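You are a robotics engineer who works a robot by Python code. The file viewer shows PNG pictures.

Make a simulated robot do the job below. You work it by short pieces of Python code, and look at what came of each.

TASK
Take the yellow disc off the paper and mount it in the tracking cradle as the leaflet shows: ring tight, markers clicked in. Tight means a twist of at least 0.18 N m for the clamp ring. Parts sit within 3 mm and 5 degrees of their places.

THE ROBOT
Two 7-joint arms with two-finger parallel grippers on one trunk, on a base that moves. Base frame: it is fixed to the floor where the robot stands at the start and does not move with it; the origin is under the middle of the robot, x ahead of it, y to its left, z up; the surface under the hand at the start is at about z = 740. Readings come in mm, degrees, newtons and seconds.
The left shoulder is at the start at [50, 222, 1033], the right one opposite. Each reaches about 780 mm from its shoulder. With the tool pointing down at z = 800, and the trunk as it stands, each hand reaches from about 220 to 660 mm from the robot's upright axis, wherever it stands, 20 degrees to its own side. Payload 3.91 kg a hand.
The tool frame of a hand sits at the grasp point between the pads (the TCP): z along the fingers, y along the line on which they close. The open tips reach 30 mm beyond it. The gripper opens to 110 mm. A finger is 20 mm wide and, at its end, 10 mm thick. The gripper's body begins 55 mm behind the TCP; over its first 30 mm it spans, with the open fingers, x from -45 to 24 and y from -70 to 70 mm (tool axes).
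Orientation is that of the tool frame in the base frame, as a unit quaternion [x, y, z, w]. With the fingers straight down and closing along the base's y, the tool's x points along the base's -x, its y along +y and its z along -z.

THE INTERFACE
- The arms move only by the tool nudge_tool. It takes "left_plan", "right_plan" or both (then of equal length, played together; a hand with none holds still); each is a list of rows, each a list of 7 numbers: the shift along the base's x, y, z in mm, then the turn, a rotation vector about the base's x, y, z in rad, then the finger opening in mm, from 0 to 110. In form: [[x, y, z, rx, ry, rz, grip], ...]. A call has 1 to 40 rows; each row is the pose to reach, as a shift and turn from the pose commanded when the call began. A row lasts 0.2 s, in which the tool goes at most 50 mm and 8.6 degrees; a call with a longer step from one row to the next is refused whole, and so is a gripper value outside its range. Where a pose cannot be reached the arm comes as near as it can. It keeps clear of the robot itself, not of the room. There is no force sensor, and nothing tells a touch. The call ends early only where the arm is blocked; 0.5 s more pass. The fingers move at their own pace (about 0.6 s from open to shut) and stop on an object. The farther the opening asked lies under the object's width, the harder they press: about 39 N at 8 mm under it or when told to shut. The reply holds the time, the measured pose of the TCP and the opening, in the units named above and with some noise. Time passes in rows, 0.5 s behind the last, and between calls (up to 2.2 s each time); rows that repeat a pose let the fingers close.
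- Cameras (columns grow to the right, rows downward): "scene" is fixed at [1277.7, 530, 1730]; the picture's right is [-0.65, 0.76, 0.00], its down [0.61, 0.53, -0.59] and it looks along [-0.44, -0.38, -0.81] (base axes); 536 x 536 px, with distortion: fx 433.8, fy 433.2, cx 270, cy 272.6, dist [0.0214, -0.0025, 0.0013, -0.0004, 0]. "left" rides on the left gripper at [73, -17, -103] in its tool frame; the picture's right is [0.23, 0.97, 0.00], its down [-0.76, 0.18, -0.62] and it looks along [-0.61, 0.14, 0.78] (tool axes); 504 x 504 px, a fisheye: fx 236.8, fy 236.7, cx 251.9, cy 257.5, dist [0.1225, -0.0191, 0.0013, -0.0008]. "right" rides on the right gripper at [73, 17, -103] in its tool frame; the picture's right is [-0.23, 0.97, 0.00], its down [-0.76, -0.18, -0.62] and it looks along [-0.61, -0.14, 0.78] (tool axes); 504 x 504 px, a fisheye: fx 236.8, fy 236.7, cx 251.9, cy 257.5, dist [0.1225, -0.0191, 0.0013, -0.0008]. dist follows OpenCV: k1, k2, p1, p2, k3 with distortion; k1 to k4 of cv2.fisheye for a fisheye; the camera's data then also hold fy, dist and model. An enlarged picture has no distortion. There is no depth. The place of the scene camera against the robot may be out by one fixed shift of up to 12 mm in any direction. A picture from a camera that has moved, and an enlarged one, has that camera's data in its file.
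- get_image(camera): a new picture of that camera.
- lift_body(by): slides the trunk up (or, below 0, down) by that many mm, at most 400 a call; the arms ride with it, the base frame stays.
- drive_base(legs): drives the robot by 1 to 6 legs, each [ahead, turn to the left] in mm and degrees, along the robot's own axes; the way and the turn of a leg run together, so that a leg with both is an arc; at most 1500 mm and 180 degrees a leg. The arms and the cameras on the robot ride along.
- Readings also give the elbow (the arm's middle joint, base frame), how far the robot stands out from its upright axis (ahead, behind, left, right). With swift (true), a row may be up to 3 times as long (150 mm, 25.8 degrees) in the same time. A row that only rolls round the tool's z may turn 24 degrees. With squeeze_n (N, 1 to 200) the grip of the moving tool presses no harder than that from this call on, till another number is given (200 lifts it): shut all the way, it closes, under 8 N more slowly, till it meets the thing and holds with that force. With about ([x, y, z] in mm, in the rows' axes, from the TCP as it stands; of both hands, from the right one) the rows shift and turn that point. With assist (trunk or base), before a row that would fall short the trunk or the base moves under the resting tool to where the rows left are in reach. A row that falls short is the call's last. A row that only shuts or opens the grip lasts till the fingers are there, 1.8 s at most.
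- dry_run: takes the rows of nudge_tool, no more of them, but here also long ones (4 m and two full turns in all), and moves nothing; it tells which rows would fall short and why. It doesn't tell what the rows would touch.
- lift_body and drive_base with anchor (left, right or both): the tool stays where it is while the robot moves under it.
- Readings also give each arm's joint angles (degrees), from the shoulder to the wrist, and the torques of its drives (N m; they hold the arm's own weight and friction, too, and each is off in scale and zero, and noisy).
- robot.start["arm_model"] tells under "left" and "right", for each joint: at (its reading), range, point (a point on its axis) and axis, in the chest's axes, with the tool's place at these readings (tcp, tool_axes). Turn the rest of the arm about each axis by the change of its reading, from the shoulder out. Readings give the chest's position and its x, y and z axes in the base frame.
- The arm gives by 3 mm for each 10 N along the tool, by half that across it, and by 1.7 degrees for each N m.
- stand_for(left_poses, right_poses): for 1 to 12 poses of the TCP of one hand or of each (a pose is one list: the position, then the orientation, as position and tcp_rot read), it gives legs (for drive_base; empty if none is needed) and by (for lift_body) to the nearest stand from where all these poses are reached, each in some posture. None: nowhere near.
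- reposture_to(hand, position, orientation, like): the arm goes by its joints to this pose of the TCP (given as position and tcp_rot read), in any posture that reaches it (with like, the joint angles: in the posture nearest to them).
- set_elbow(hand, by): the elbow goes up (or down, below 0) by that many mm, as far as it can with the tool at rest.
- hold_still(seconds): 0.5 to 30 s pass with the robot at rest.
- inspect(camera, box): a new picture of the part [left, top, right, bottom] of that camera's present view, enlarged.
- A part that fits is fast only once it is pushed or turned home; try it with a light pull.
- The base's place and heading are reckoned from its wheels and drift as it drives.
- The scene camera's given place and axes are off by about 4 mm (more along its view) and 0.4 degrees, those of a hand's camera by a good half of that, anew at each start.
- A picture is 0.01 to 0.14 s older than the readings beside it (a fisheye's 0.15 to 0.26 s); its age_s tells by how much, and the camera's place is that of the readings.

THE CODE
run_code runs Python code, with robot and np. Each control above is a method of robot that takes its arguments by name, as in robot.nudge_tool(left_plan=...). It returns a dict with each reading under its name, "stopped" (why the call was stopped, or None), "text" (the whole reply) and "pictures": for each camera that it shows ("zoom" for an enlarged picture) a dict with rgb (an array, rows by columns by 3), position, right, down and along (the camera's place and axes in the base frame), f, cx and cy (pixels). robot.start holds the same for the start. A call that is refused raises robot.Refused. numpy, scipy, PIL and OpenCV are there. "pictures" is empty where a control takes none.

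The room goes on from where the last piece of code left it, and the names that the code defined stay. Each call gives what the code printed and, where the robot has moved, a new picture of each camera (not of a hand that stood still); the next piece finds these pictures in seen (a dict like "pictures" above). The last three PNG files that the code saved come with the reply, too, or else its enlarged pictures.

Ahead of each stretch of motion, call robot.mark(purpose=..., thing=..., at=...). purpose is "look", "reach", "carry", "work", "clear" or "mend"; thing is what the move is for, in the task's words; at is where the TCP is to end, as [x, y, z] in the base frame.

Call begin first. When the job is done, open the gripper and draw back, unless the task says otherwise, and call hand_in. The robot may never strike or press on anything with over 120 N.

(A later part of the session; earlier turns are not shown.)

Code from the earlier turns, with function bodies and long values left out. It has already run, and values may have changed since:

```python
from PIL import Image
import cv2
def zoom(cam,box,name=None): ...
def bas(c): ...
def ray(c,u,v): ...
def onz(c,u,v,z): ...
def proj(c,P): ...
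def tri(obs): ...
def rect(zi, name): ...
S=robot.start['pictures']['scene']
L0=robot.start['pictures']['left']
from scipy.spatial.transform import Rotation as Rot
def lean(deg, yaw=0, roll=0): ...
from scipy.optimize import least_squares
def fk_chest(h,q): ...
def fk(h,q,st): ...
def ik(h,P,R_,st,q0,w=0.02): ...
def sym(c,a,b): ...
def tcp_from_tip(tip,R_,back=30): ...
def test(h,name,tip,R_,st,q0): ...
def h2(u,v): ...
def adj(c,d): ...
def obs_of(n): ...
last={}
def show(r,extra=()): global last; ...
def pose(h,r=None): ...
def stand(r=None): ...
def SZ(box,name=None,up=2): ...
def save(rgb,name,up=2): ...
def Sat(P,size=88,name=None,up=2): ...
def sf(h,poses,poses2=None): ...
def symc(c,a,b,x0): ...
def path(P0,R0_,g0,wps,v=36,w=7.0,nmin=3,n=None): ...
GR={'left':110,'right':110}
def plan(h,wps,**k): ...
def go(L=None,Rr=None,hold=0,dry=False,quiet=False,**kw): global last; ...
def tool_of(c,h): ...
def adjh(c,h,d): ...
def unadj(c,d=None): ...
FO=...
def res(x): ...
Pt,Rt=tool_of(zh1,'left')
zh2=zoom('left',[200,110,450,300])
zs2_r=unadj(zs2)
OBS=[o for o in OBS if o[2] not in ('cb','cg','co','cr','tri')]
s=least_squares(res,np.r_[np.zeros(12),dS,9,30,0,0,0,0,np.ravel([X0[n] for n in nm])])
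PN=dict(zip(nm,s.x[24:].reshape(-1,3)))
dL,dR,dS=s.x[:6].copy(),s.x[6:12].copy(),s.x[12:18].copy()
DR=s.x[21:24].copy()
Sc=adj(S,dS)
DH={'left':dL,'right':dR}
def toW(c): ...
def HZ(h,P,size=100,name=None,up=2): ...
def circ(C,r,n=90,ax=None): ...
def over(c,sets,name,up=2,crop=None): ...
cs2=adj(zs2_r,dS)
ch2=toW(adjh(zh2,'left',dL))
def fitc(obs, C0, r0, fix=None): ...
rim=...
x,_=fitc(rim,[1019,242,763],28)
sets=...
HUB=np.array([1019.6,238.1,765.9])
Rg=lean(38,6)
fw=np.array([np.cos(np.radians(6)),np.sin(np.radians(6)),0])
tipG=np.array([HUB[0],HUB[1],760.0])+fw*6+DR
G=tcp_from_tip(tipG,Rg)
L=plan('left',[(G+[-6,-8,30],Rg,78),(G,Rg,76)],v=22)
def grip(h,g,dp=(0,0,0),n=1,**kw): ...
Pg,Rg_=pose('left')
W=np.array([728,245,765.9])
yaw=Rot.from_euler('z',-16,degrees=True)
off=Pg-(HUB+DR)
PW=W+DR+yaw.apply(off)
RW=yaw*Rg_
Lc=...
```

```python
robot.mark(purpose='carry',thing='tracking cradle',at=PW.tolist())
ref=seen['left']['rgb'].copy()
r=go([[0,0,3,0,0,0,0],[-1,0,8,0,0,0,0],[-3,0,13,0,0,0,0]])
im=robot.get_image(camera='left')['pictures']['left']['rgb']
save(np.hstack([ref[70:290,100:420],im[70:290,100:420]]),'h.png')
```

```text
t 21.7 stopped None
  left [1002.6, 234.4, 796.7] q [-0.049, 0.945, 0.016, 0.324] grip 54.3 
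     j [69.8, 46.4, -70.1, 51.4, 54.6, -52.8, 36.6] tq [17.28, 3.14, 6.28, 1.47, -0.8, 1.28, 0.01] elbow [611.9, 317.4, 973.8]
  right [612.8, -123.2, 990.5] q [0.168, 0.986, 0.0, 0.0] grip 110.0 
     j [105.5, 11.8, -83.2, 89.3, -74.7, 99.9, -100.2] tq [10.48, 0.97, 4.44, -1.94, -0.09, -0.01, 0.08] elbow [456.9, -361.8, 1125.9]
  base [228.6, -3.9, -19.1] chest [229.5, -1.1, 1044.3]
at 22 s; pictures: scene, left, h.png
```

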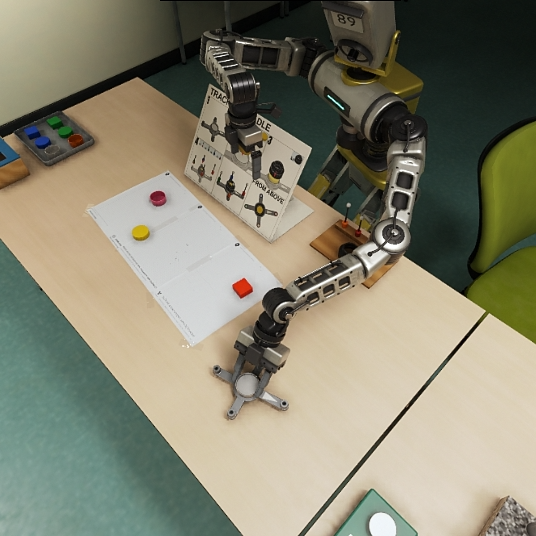

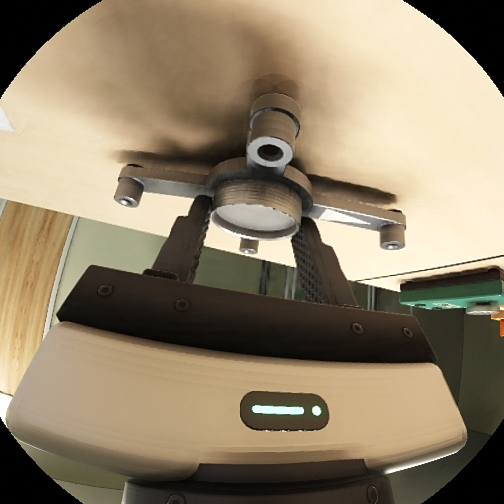

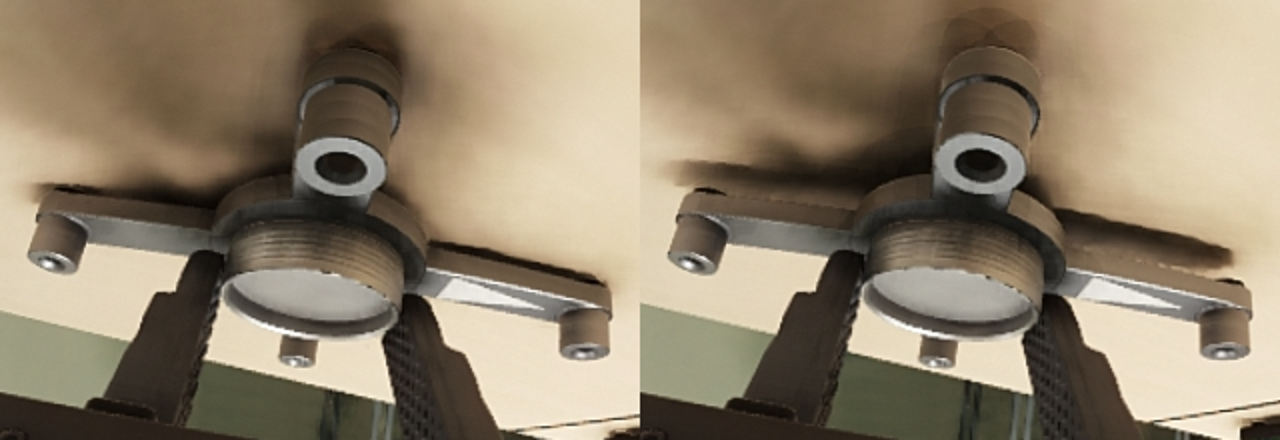

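```python
P1,R1=pose('left')
Lc=plan('left',[(P1*0.85+PW*0.15+[0,0,14],Rot.from_euler('z',-2,degrees=True)*Rg_,0),(PW*0.9+Pg*0.1+[0,0,22],Rot.from_euler('z',-14.5,degrees=True)*Rg_,0),(PW+[0,0,7],RW,0)],v=28)
e=np.array(Lc[-1]); Lc+=[list(e-[0,0,dz,0,0,0,0]) for dz in (3.5,6.5,8.6)]
r=go(Lc); print(PW)
zs=Sat(W,90,'s.png')
```

```text
t 25.2 stopped None
  left [713.8, 245.1, 784.3] q [0.081, 0.943, -0.031, 0.322] grip 54.4 
     j [50.7, 96.5, -78.8, 130.7, 35.3, -45.6, 70.3] tq [4.91, 4.76, 6.15, 1.11, -0.6, 0.74, 0.01] elbow [440.5, 475.5, 1054.2]
  right [612.4, -123.2, 990.5] q [0.168, 0.986, 0.0, 0.0] grip 110.0 
     j [105.7, 11.7, -83.1, 89.2, -74.6, 100.0, -100.2] tq [10.58, 0.98, 4.34, -1.81, -0.14, -0.05, 0.08] elbow [457.1, -361.4, 1123.9]
  base [228.6, -3.9, -19.1] chest [229.3, -0.9, 1043.4]
[714.05 244.96 784.5 ]
at 25 s; pictures: scene, left, s.png
```

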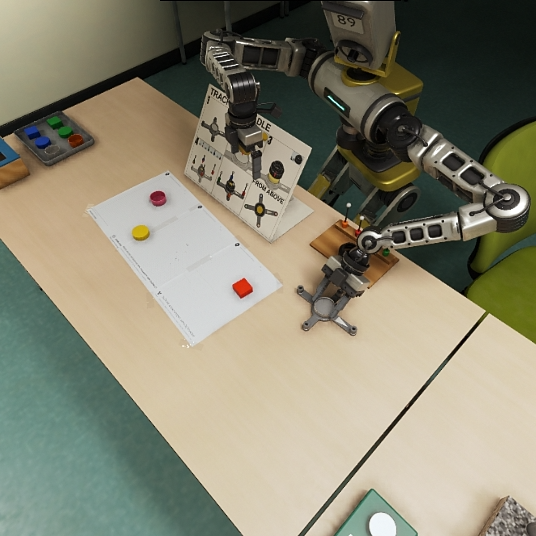

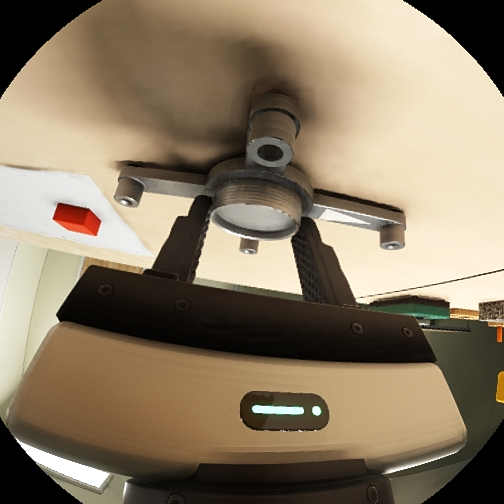

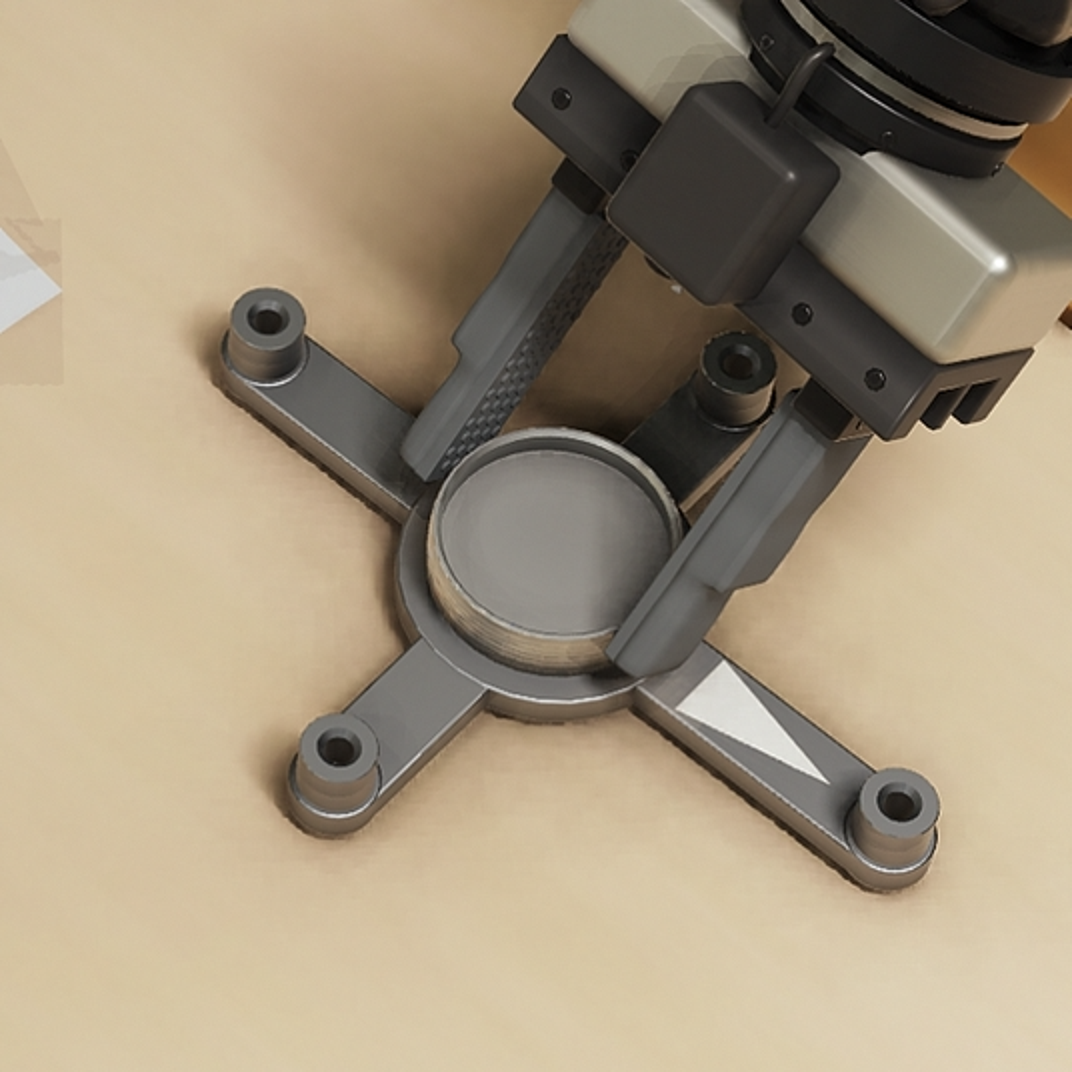

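```python
robot.mark(purpose='clear',thing='tracking cradle',at=[745,200,890])
P1,R1=pose('left')
L=[[0,0,0,0,0,0,72.0]]; GR['left']=72
L+=plan('left',[(P1+[-4,0,30],R1,76),(np.array([745,200,890]),lean(12,-45),84)],v=30)
r=go(L)
if r['left_elbow'][2]>1025:
    robot.mark(purpose='reach',thing='yellow disc',at=[860,-320,775])
    r=robot.drive_base(legs=[[0,31]]); show(r)
    r=robot.lift_body(by=75); show(r)
```

```text
t 28.5 stopped None
  left [743.8, 198.8, 888.5] q [0.384, 0.917, -0.042, 0.097] grip 83.4 
     j [63.5, 76.4, -54.3, 109.7, 86.7, -89.2, 5.0] tq [7.37, 4.14, 5.97, -0.34, 0.07, 0.3, -0.05] elbow [522.1, 433.4, 1016.6]
  right [613.1, -123.7, 990.1] q [0.168, 0.986, 0.0, 0.0] grip 110.0 
     j [105.3, 11.8, -83.3, 89.6, -74.9, 99.7, -100.1] tq [10.92, 0.8, 4.29, -1.97, -0.07, 0.02, 0.06] elbow [459.6, -360.1, 1126.7]
  base [228.6, -3.9, -19.1] chest [229.5, -2.1, 1046.6]
at 29 s; pictures: scene, left
```

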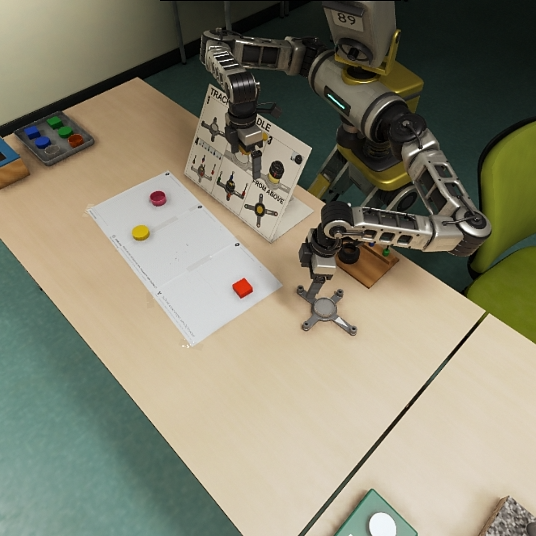

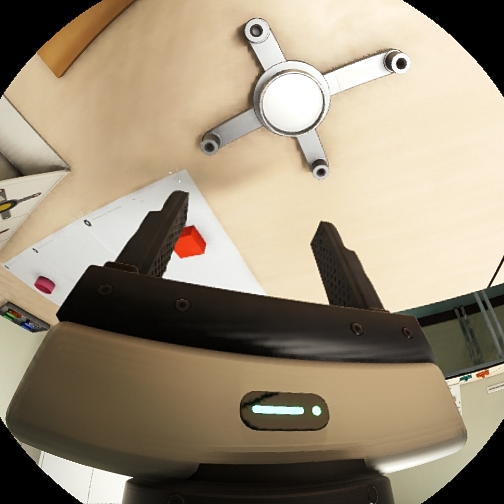

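```python
print('backrest low corner',tri([(Sc,1190/2.5,690/2.5),(L0,770/2.5,90/2.5)]))
for uv in ((480,160),(490,138),(510,125),(535,119)):
    print(uv,[onz(Sc,*uv,z_).round() for z_ in (800,850,900,950,1000)])
zh3=HZ('left',[728,250,760],230,'h.png'); zs3=Sat([728,250,755],88,'s.png')
```

```text
backrest low corner (array([176.95, 492.71, 543.93]), [4.08, 4.08])
(480, 160) [array([-34., 307., 800.]), array([ 36., 319., 850.]), array([105., 330., 900.]), array([175., 342., 950.]), array([ 245.,  354., 1000.])]
(490, 138) [array([-164.,  283.,  800.]), array([-87., 296., 850.]), array([-10., 309., 900.]), array([ 67., 322., 950.]), array([ 144.,  335., 1000.])]
(510, 125) [array([-277.,  305.,  800.]), array([-194.,  316.,  850.]), array([-111.,  328.,  900.]), array([-28., 340., 950.]), array([  54.,  352., 1000.])]
(535, 119) [array([-367.,  357.,  800.]), array([-279.,  366.,  850.]), array([-192.,  375.,  900.]), array([-104.,  384.,  950.]), array([ -16.,  393., 1000.])]
at 29 s; pictures: h.png, s.png
```

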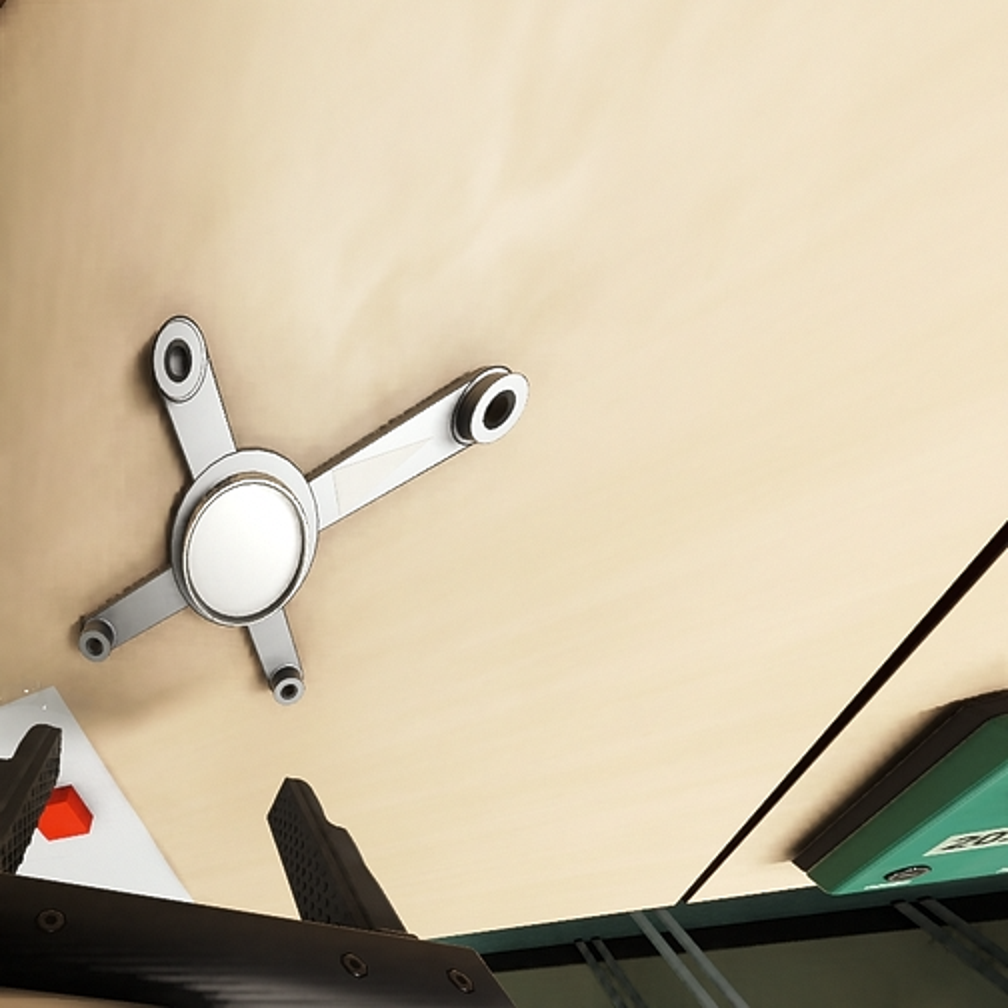

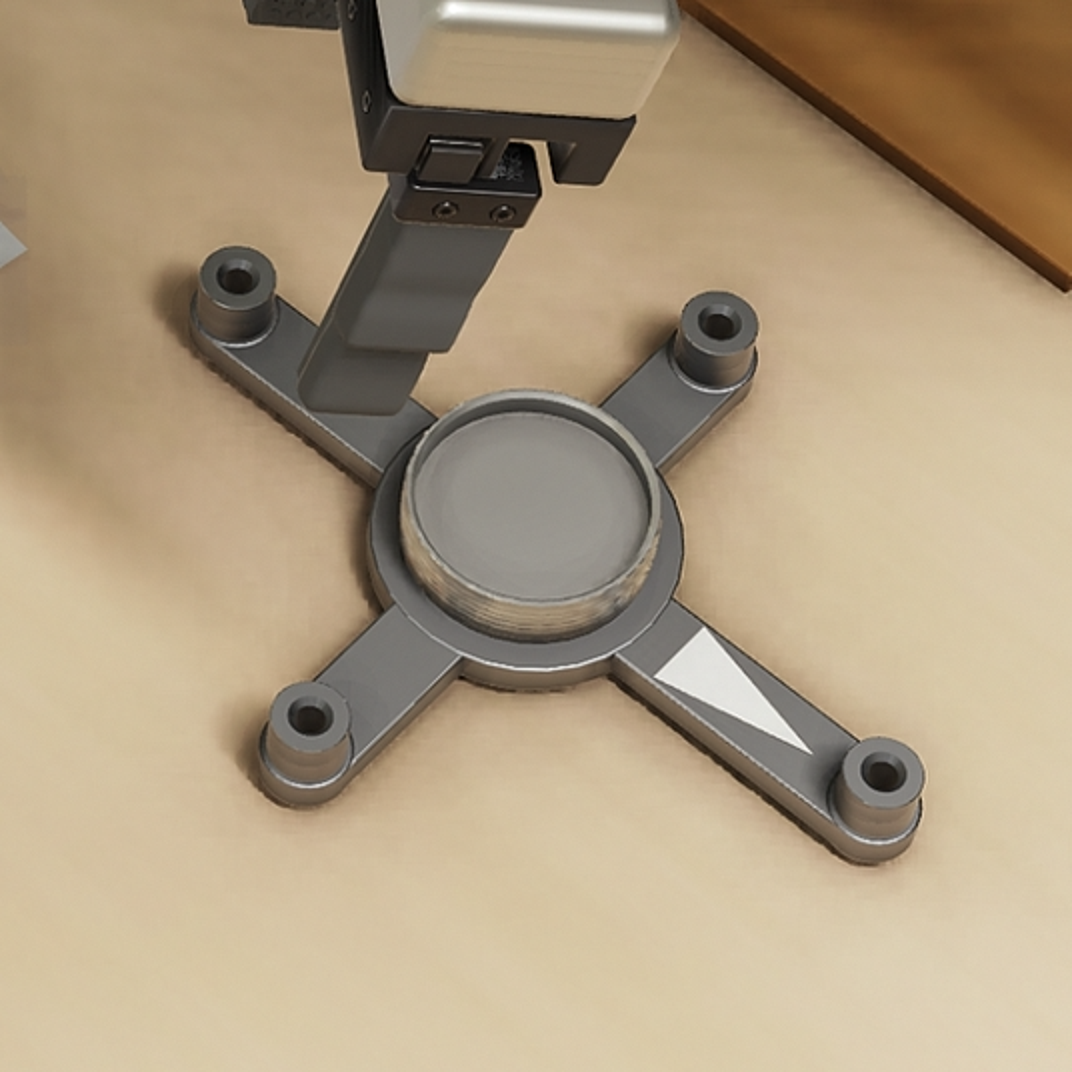

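```python
for n,(a,b) in dict(cb=((718,321),(178,361)),cg=((238,276),(94,644)),co=((310,717),(288,690)),cr=((883,771),(499,408))).items():
    print(n,tri([(zs3,*h2(*a)),(zh3,*h2(*b))]),onz(zs3,*h2(*a),762.5))
robot.mark(purpose='reach',thing='yellow disc',at=[860,-320,775])
r=robot.drive_base(legs=[[0,30]]); show(r)
r=robot.lift_body(by=75); show(r)
zd1=Sat([872,-327,748],50,'d.png')
```

```text
cb (array([663.25, 250.67, 767.15]), [0.7, 0.7]) [660.6  248.71 762.5 ]
cg (array([720.02, 162.2 , 761.68]), [1.34, 1.34]) [720.09 161.09 762.5 ]
co (array([797.47, 241.64, 762.2 ]), [0.27, 0.27]) [797.64 241.45 762.5 ]
cr (array([731.67, 339.94, 764.96]), [0.21, 0.21]) [730.17 339.64 762.5 ]
t 30.6 stopped None
  left [575.1, 429.6, 888.1] q [0.132, 0.985, -0.016, 0.105] grip 83.4 
     j [63.4, 76.5, -54.3, 109.8, 86.8, -89.0, 5.2] tq [8.22, 3.25, 5.58, -0.13, -0.01, 0.17, 0.0] elbow [266.6, 524.0, 1019.3]
  right [622.1, 83.6, 990.4] q [-0.092, 0.996, 0.0, 0.0] grip 110.0 
     j [105.3, 11.8, -83.3, 89.6, -74.9, 99.7, -100.1] tq [10.07, 1.13, 4.4, -2.33, -0.17, -0.02, 0.04] elbow [604.9, -195.8, 1128.1]
  base [228.9, 0.2, 10.6] chest [229.6, -2.0, 1046.6]
t 33.1 stopped the arm was blocked (the scanner: something stands in the trunk's way); the commanded pose is now the measured one
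  left [574.2, 430.1, 943.0] q [0.132, 0.985, -0.016, 0.105] grip 83.4 
     j [64.6, 76.6, -55.3, 109.8, 87.1, -89.1, 5.2] tq [7.37, 2.99, 5.33, -0.18, -0.1, 0.31, -0.02] elbow [265.8, 524.6, 1074.6]
  right [622.7, 85.0, 1044.2] q [-0.092, 0.996, 0.0, 0.0] grip 110.0 
     j [105.6, 11.8, -83.4, 89.4, -74.6, 99.7, -100.2] tq [10.09, 0.85, 3.98, -1.44, -0.2, -0.1, 0.06] elbow [605.9, -200.0, 1179.8]
  base [228.9, 0.2, 10.6] chest [229.3, -0.7, 1098.0]
at 33 s; pictures: scene, right, left, d.png
```

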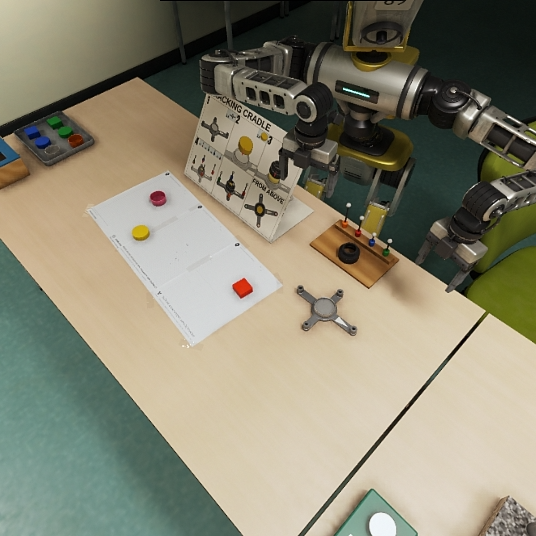

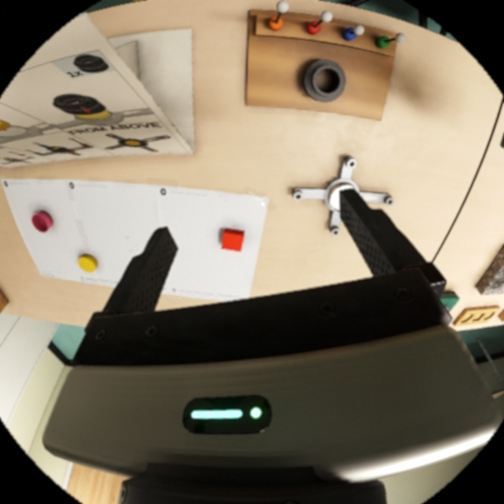

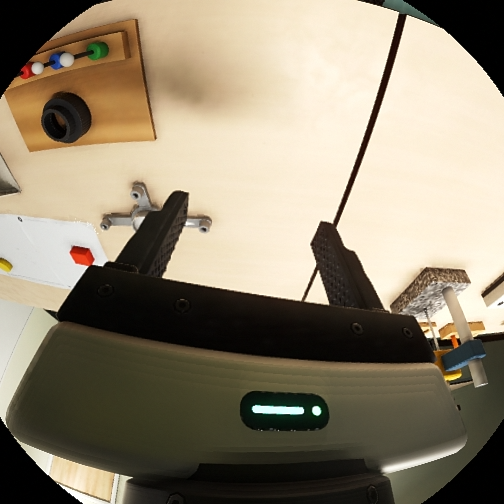

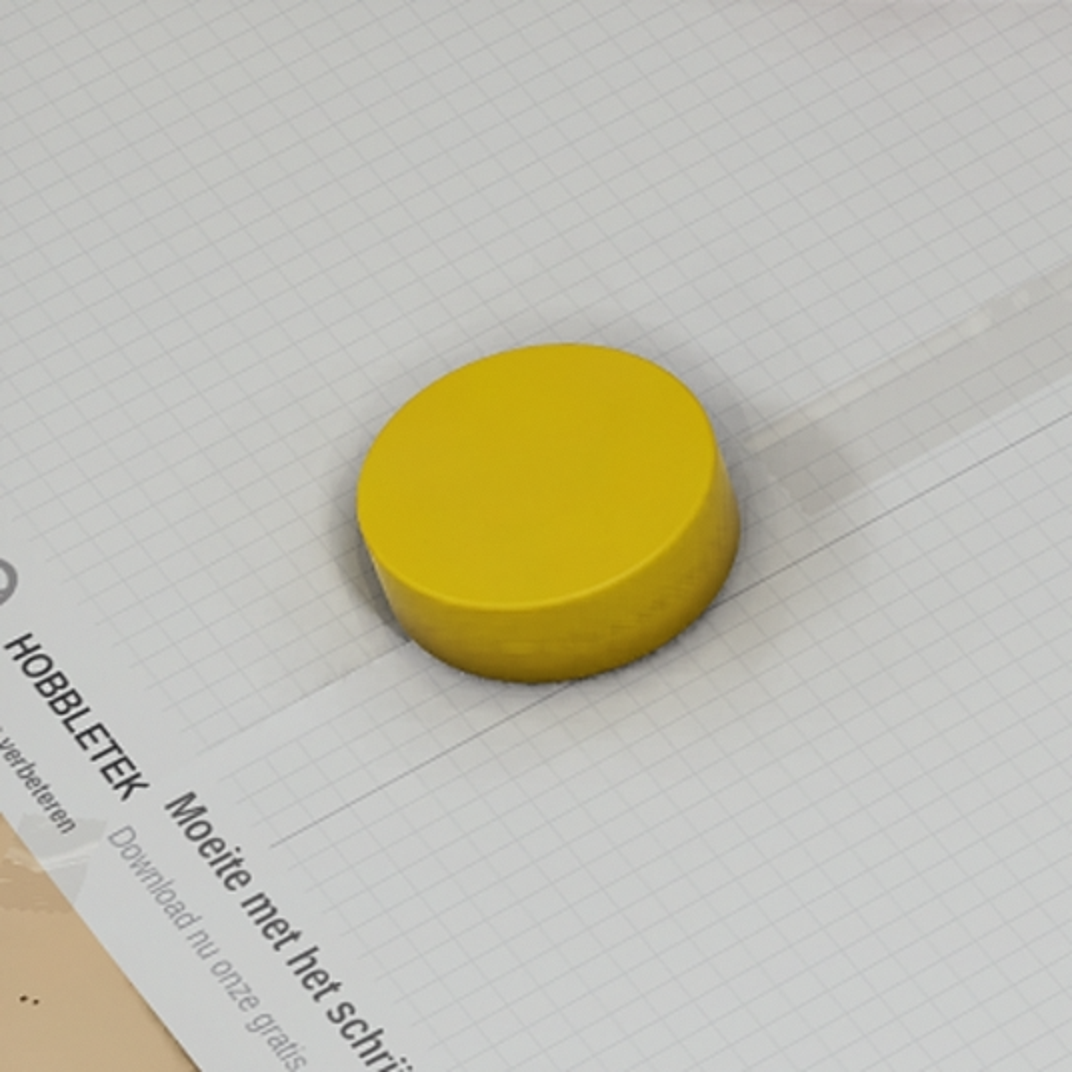

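```python
ZT=739.5
top=[(zd1,*h2(*p)) for p in ((357,505),(568,344),(716,448),(500,610),(420,392),(660,555))]
bot=[(zd1,*h2(*p)) for p in ((535,683),(740,525),(670,634),(440,660))]
for hh in (14,15,16,17):
    print(hh,fitc(top,[872,-327,755],25,fix=ZT+hh)[0],fitc(bot,[872,-327,740],25,fix=ZT)[0])
za=HZ('right',[728,245,760],130,'a.png'); zb2=HZ('right',[840,-300,750],130,'b.png'); zc2=HZ('left',[560,210,770],200,'c.png')
```

```text
14 [ 867.54 -332.84  755.     24.71] [ 868.04 -332.57  740.     25.13]
15 [ 867.95 -331.97  755.     24.69] [ 868.04 -332.57  740.     25.13]
16 [ 868.36 -331.09  755.     24.66] [ 868.04 -332.57  740.     25.13]
17 [ 868.77 -330.22  755.     24.64] [ 868.04 -332.57  740.     25.13]
at 33 s; pictures: a.png, b.png, c.png
```

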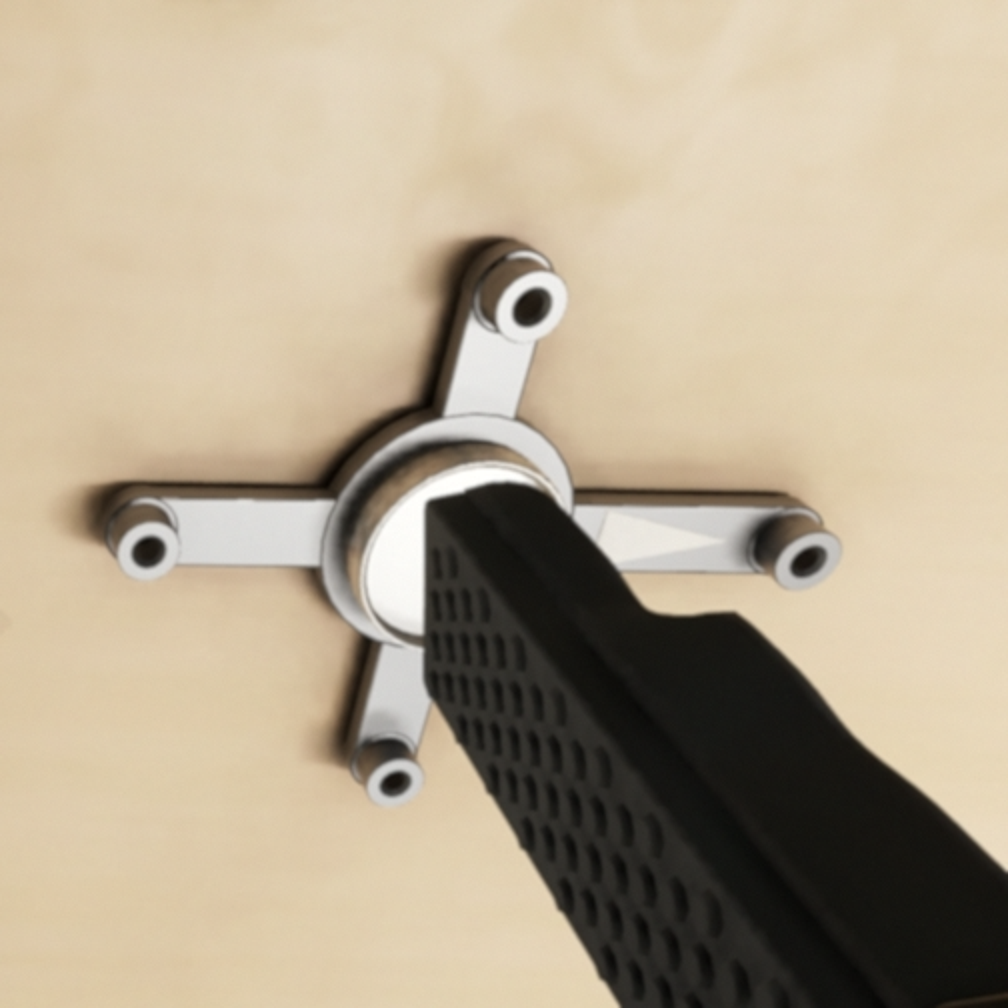

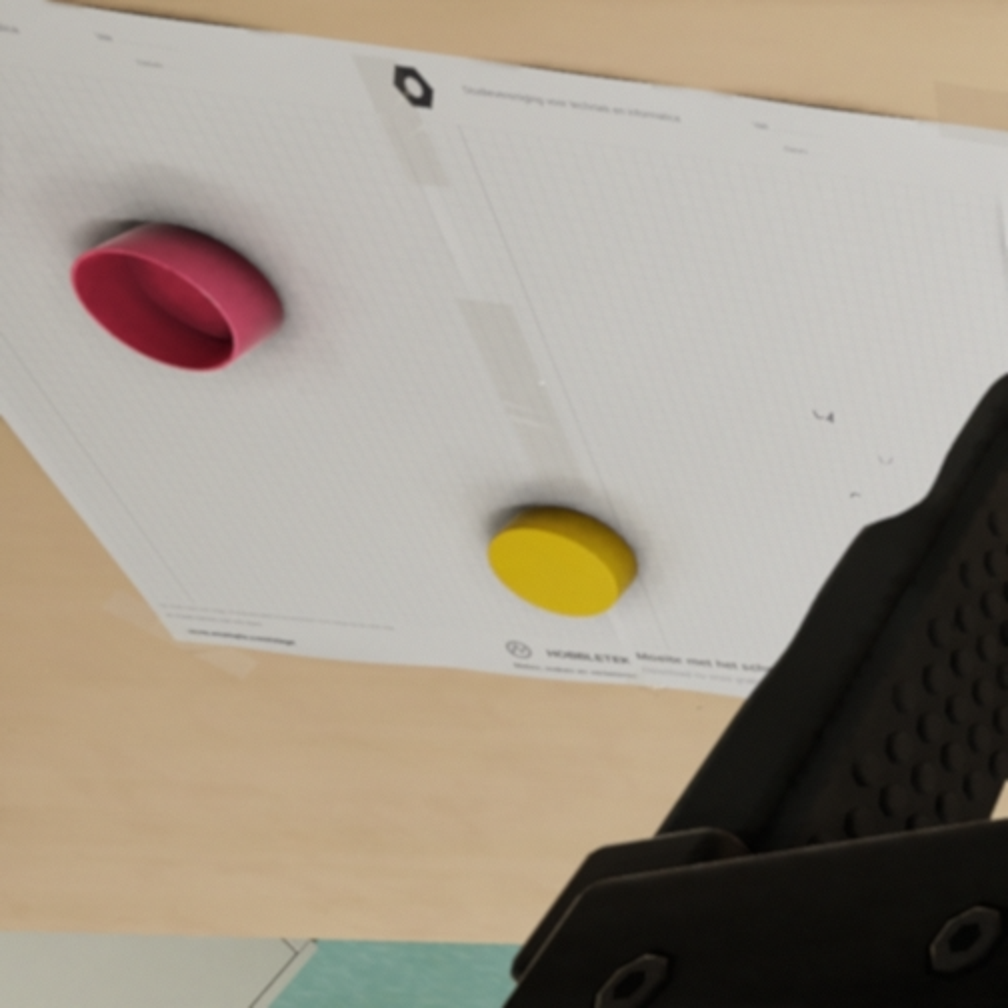

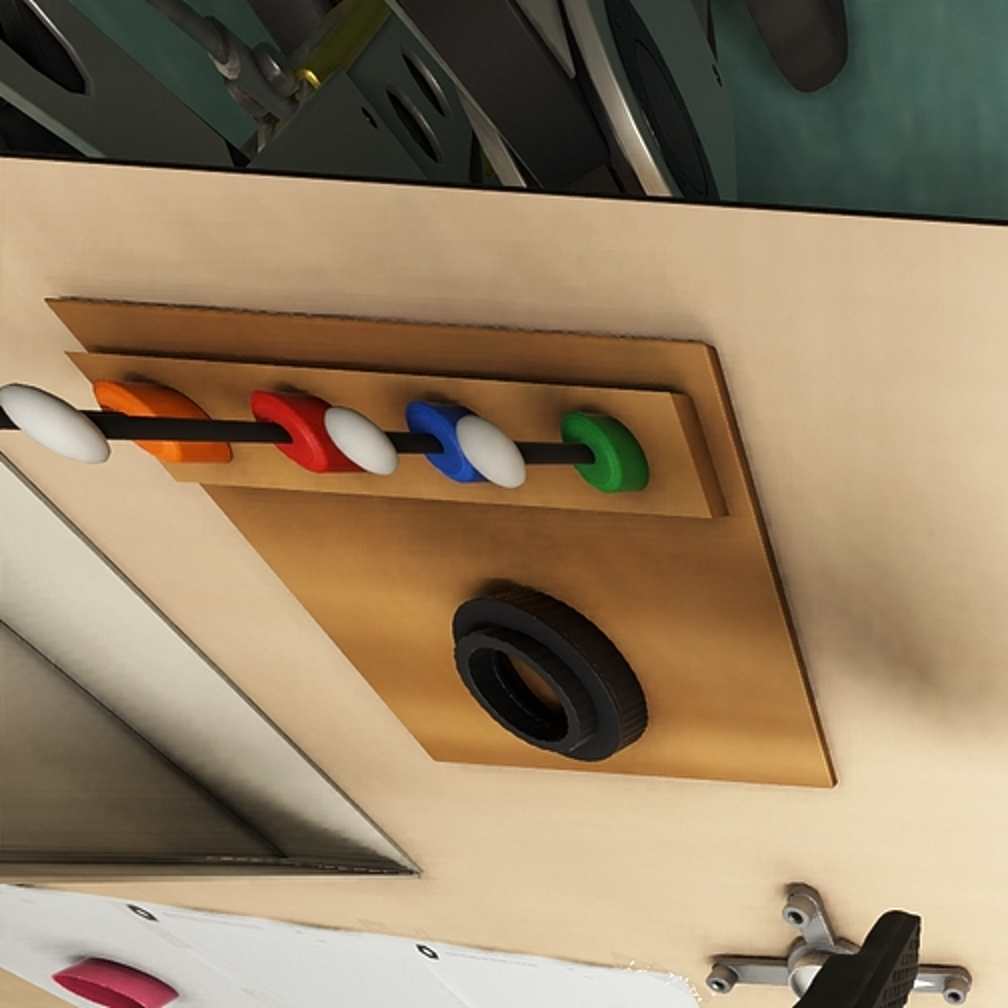

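```python
# general fit: groups of hand pictures (hand, stand), points, fingertip corners
GRP={'L0':('left','0'),'R0':('right','0'),'LA':('left','A'),'LA3':('left','A'),'RB':('right','B'),'LB':('left','B')}
PO=[]; FT=[]
for k,c,n,uv,sg in OBS:
    PO.append(('S' if k=='S' else ('R0' if k=='R' else ('LA' if n[0] in 'ct' else 'L0')),c,n,uv,sg))
for k,c,sxy,uv in FO: FT.append(('LA',k=='S',c,(Pt,Rt),45,sxy,uv))
def addp(g,c,d,sg=0.7):
    c=unadj(c) if g=='S' else c['raw']
    for n,uv in d.items(): PO.append((g,c,n,h2(*uv),sg))
addp('S',zs3,dict(wb=(718,321),wg=(238,276),wo=(310,717),wr=(883,771)),0.6)
addp('LA3',zh3,dict(wb=(179,361),wg=(94,644),wo=(288,690),wr=(499,408)))
addp('RB',za,dict(wb=(532,306),wg=(148,549),wo=(394,781),wr=(807,561)))
addp('RB',zb2,dict(disc=(555,571)),1.0); addp('S',zd1,dict(disc=(537,477)),1.0)
addp('LB',zc2,dict(br=(46,299),bl=(707,345),fr=(436,760),fl=(832,786),rbr=(65,351),rbl=(671,393),Br=(52,423),Bb=(360,440),Bg=(490,451),wb=(797,913),wg=(720,979),wr=(956,991)),1.0)
for sxy,uv in (((1,1),(426,501)),((-1,1),(426,686))): FT.append(('RB',False,za['raw'],za['tool'],110,sxy,h2(*uv)))
for sxy,uv in (((1,1),(287,778)),((-1,1),(266,814)),((1,-1),(62,728))): FT.append(('LA3',False,zh3['raw'],zh3['tool'],83.4,sxy,h2(*uv)))
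XP=dict(PN); XP.update(wb=np.array([660,249,762.5]),wg=np.array([720,161,762.5]),wo=np.array([798,241,762.5]),wr=np.array([730,340,762.5]),disc=np.array([868,-332,754.5]))
LEVEL=[('br','bl'),('bl','fl'),('fl','fr'),('Jo','Jr'),('Jr','Jb'),('Jb','Jg'),('rbr','rbl'),('rbr','rfr'),('cb','cg'),('cb','co'),('cb','cr'),('cb','wb'),('cb','wg'),('cb','wo'),('cb','wr')]
def st_T(d): # robot frame -> world: turn about the robot's axis, shift
    Rz=Rot.from_euler('z',d[2],degrees=True).as_matrix(); o=np.array([229.,0,0]); return Rz,o-Rz@o+np.array([d[0],d[1],0])
def camT(c,Rm,t):
    c=dict(c); c['position']=Rm@np.array(c['position'])+t
    for k in ('right','down','along'): c[k]=Rm@np.array(c[k])
    return c
def BA():
    global dS,dL,dR,DH,Sc,STD,XP,GN
    nm=sorted({o[2] for o in PO}); gs=list(GRP); ng=len(gs)
    def unpack(x): return {'left':x[:6],'right':x[6:12]},x[12:18],x[18],{'0':np.zeros(3),'A':x[19:22],'B':x[22:25]},dict(zip(gs,x[25:25+6*ng].reshape(-1,6))),dict(zip(nm,x[25+6*ng:].reshape(-1,3)))
    def res(x,det=False):
        dh,ds,fg,sd,gn,Pn=unpack(x); r=[]; cache={}
        def cam(g,c):
            if (g,id(c)) not in cache:
                if g=='S': cc=adj(c,ds)
                else: h,st=GRP[g]; cc=camT(adj(adjh(c,h,dh[h]),gn[g]),*st_T(sd[st]))
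                cache[(g,id(c))]=cc
            return cache[(g,id(c))]
        for g,c,n,uv,sg in PO: r+=list((proj(cam(g,c),Pn[n])[0]-uv)/sg)
        for g,ins,c,(P_,R_),w_,(sx,sy),uv in FT:
            P=P_+R_@np.array([sx*10,sy*(w_/2+fg),30]); h,st=GRP[g]
            if ins: Rm,t=st_T(sd[st]); r+=list(proj(cam('S',c),Rm@(P+gn[g][:3])+t)[0]-uv)
            else: r+=list(proj(adjh(c,h,dh[h]),P)[0]-uv)
        for h in dh: r+=list(dh[h][:3]/1.5)+list(dh[h][3:]/0.2)
        r+=list(ds[:3]/7)+list(ds[3:]/0.3)+[(fg-0.8)/0.5]
        for k in 'AB': r+=list(sd[k]/[5,5,0.5])
        for g in gs: r+=list(gn[g][:3]/0.6)+list(gn[g][3:]/0.08)
        for a in 'orbg': r+=list((Pn['B'+a]-Pn['J'+a])[:2]/0.3)
        for a,b in LEVEL: r.append((Pn[a][2]-Pn[b][2])/0.2)
        r.append((Pn['cb'][2]-Pn['disc'][2]-8)/1.0)
        return np.array(r)
    s=least_squares(res,np.r_[dL,dR,dS,0.8,np.zeros(6+6*ng),np.ravel([XP[n] for n in nm])])
    DH,dS,fg,STD,GN,Pn=unpack(s.x); dL,dR=DH['left'],DH['right']; XP.update(Pn); Sc=adj(S,dS)
    print('rms',np.sqrt(np.mean(s.fun**2)),'dL',dL,'dR',dR,'dS',dS,'fg',fg,STD,sep='\n')
    for g in gs: print(g,GN[g])
    bad=[(PO[i][0],PO[i][2],s.fun[2*i:2*i+2]) for i in range(len(PO)) if np.abs(s.fun[2*i:2*i+2]).max()>2]; print(bad); print(s.fun[2*len(PO):2*len(PO)+2*len(FT)])
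raws={k:unadj(globals()[k]) for k in ('zs3','zd1','zs_b_dummy') if k in globals()}
BA()
for n in ('wb','wg','wo','wr','disc','fl','Jo','Jr','Jb','Jg','Bo'): print(n,XP[n])
```

```text
rms
0.748545131122895
dL
[-0.16 -1.66  0.88 -0.11 -0.09 -0.05]
dR
[ 0.99 -0.52 -0.99  0.23  0.13 -0.17]
dS
[-14.14  -0.54   4.21  -0.25  -0.08  -0.01]
fg
0.9080358020301065
{'0': array([0., 0., 0.]), 'A': array([-0.99, -3.56,  0.48]), 'B': array([-1.81, -0.36,  0.14])}
L0 [ 0.06 -0.39 -0.03  0.06 -0.01 -0.07]
R0 [ 0.09  0.45  0.45  0.03 -0.01  0.04]
LA [ 0.36 -0.07 -0.54 -0.06 -0.01 -0.09]
LA3 [-0.37  0.02  0.47 -0.01  0.01  0.06]
RB [-0.02 -0.49 -0.45 -0.07  0.02 -0.  ]
LB [-0.    0.48  0.08  0.03 -0.01  0.02]
[('L0', 'rbl', array([-3.78,  5.49])), ('LB', 'rbl', array([ 0.7 , -2.43]))]
[ 0.08  0.57  1.17 -0.61 -0.77 -0.65 -0.68  0.05 -0.06  0.45 -0.3  -0.65
  0.45 -0.92 -0.54  1.01 -0.21 -0.3   0.4   2.37 -0.19  0.57]
wb [657.73 248.42 761.59]
wg [717.   160.44 761.44]
wo [794.26 240.95 761.4 ]
wr [727.07 339.3  761.56]
disc [ 866.17 -334.21  753.65]
fl [586.77 296.73 746.57]
Jo [457.14 121.45 779.87]
Jr [461.37 171.56 779.92]
Jb [465.59 221.4  779.97]
Jg [469.61 271.37 780.04]
Bo [457.01 121.44 849.91]
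at 33 s; pictures: none, as the robot has not moved
```

```python
RB_,tB_=st_T(STD['B'])
def w2r(P): return RB_.T@(np.array(P,float)-tB_)
def r2w(P): return RB_@np.array(P,float)+tB_
def toW(c): return camT(c,RB_,tB_)
def hd(a): return np.array([np.cos(np.radians(a)),np.sin(np.radians(a)),0])
DISC=XP['disc'].copy()
ld,yw=25,-20
Rd=lean(ld,yw)
corner=w2r(DISC)+[0,0,-6.5]-hd(yw)*2
tip=corner+hd(yw)*10*np.cos(np.radians(ld))+[0,0,10*np.sin(np.radians(ld))]
GD=tcp_from_tip(tip,Rd); print(GD)
pre=GD+[0,0,32]-hd(yw)*6
robot.mark(purpose='reach',thing='yellow disc',at=GD.tolist())
Rr=plan('right',[(np.array([800,-200,930]),lean(17,-10),90),(pre,Rd,74)],v=40)
d=go(Rr=Rr+[list(np.r_[GD-pose('right')[0],Rr[-1][3:]])],dry=True)
st=stand(); q=np.array(last['right_joint angles']); P1,R1=pose('right')
for row in Rr[::3]+[Rr[-1]]:
    q,e=ik('right',P1+row[:3],Rot.from_rotvec(row[3:6])*R1,st,q); print(q.round(),fk('right',q,st)[2][3].round(),round(e,1))
```

```text
[ 861.89 -333.48  778.56]
DRY every row is in reach
[ 106.   14.  -84.   90.  -75.  100. -100.] [ 606. -208. 1179.] 0.0
[ 104.   27.  -86.   96.  -81.   98. -104.] [ 602. -278. 1166.] 0.0
[ 101.   40.  -90.   98.  -90.   93. -110.] [ 583. -341. 1146.] 0.0
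[  98.   50.  -93.   97.  -98.   86. -116.] [ 559. -385. 1124.] 0.0
[  92.   57.  -96.   91. -105.   76. -120.] [ 538. -412. 1103.] 0.0
[  85.   59.  -99.   81. -111.   62. -121.] [ 530. -420. 1079.] 0.0
[  82.   59. -100.   76. -112.   57. -122.] [ 531. -419. 1070.] 0.0
at 33 s; pictures: scene
```

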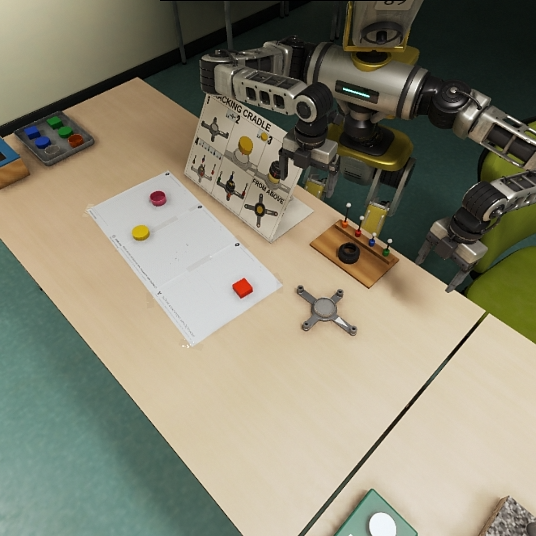

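```python
r=go(Rr=Rr)
za=HZ('right',DISC+[0,0,10],170,'a.png'); zs4=Sat(DISC+[0,0,15],56,'s.png')
```

```text
t 37.3 stopped None
  left [574.1, 430.1, 942.7] q [0.132, 0.985, -0.016, 0.105] grip 83.4 
     j [64.3, 76.7, -55.5, 109.8, 86.9, -88.6, 5.2] tq [7.67, 3.22, 5.67, -0.03, 0.0, 0.23, -0.02] elbow [260.5, 523.0, 1077.3]
  right [857.4, -332.2, 812.1] q [0.169, 0.961, -0.038, 0.215] grip 74.5 
     j [79.8, 58.7, -97.6, 76.0, -113.5, 57.6, -122.0] tq [9.78, 1.76, 4.46, -0.64, -0.4, -0.23, 0.06] elbow [528.0, -418.7, 1066.3]
  base [228.9, 0.2, 10.6] chest [229.0, -2.2, 1102.1]
at 37 s; pictures: scene, right, a.png, s.png
```

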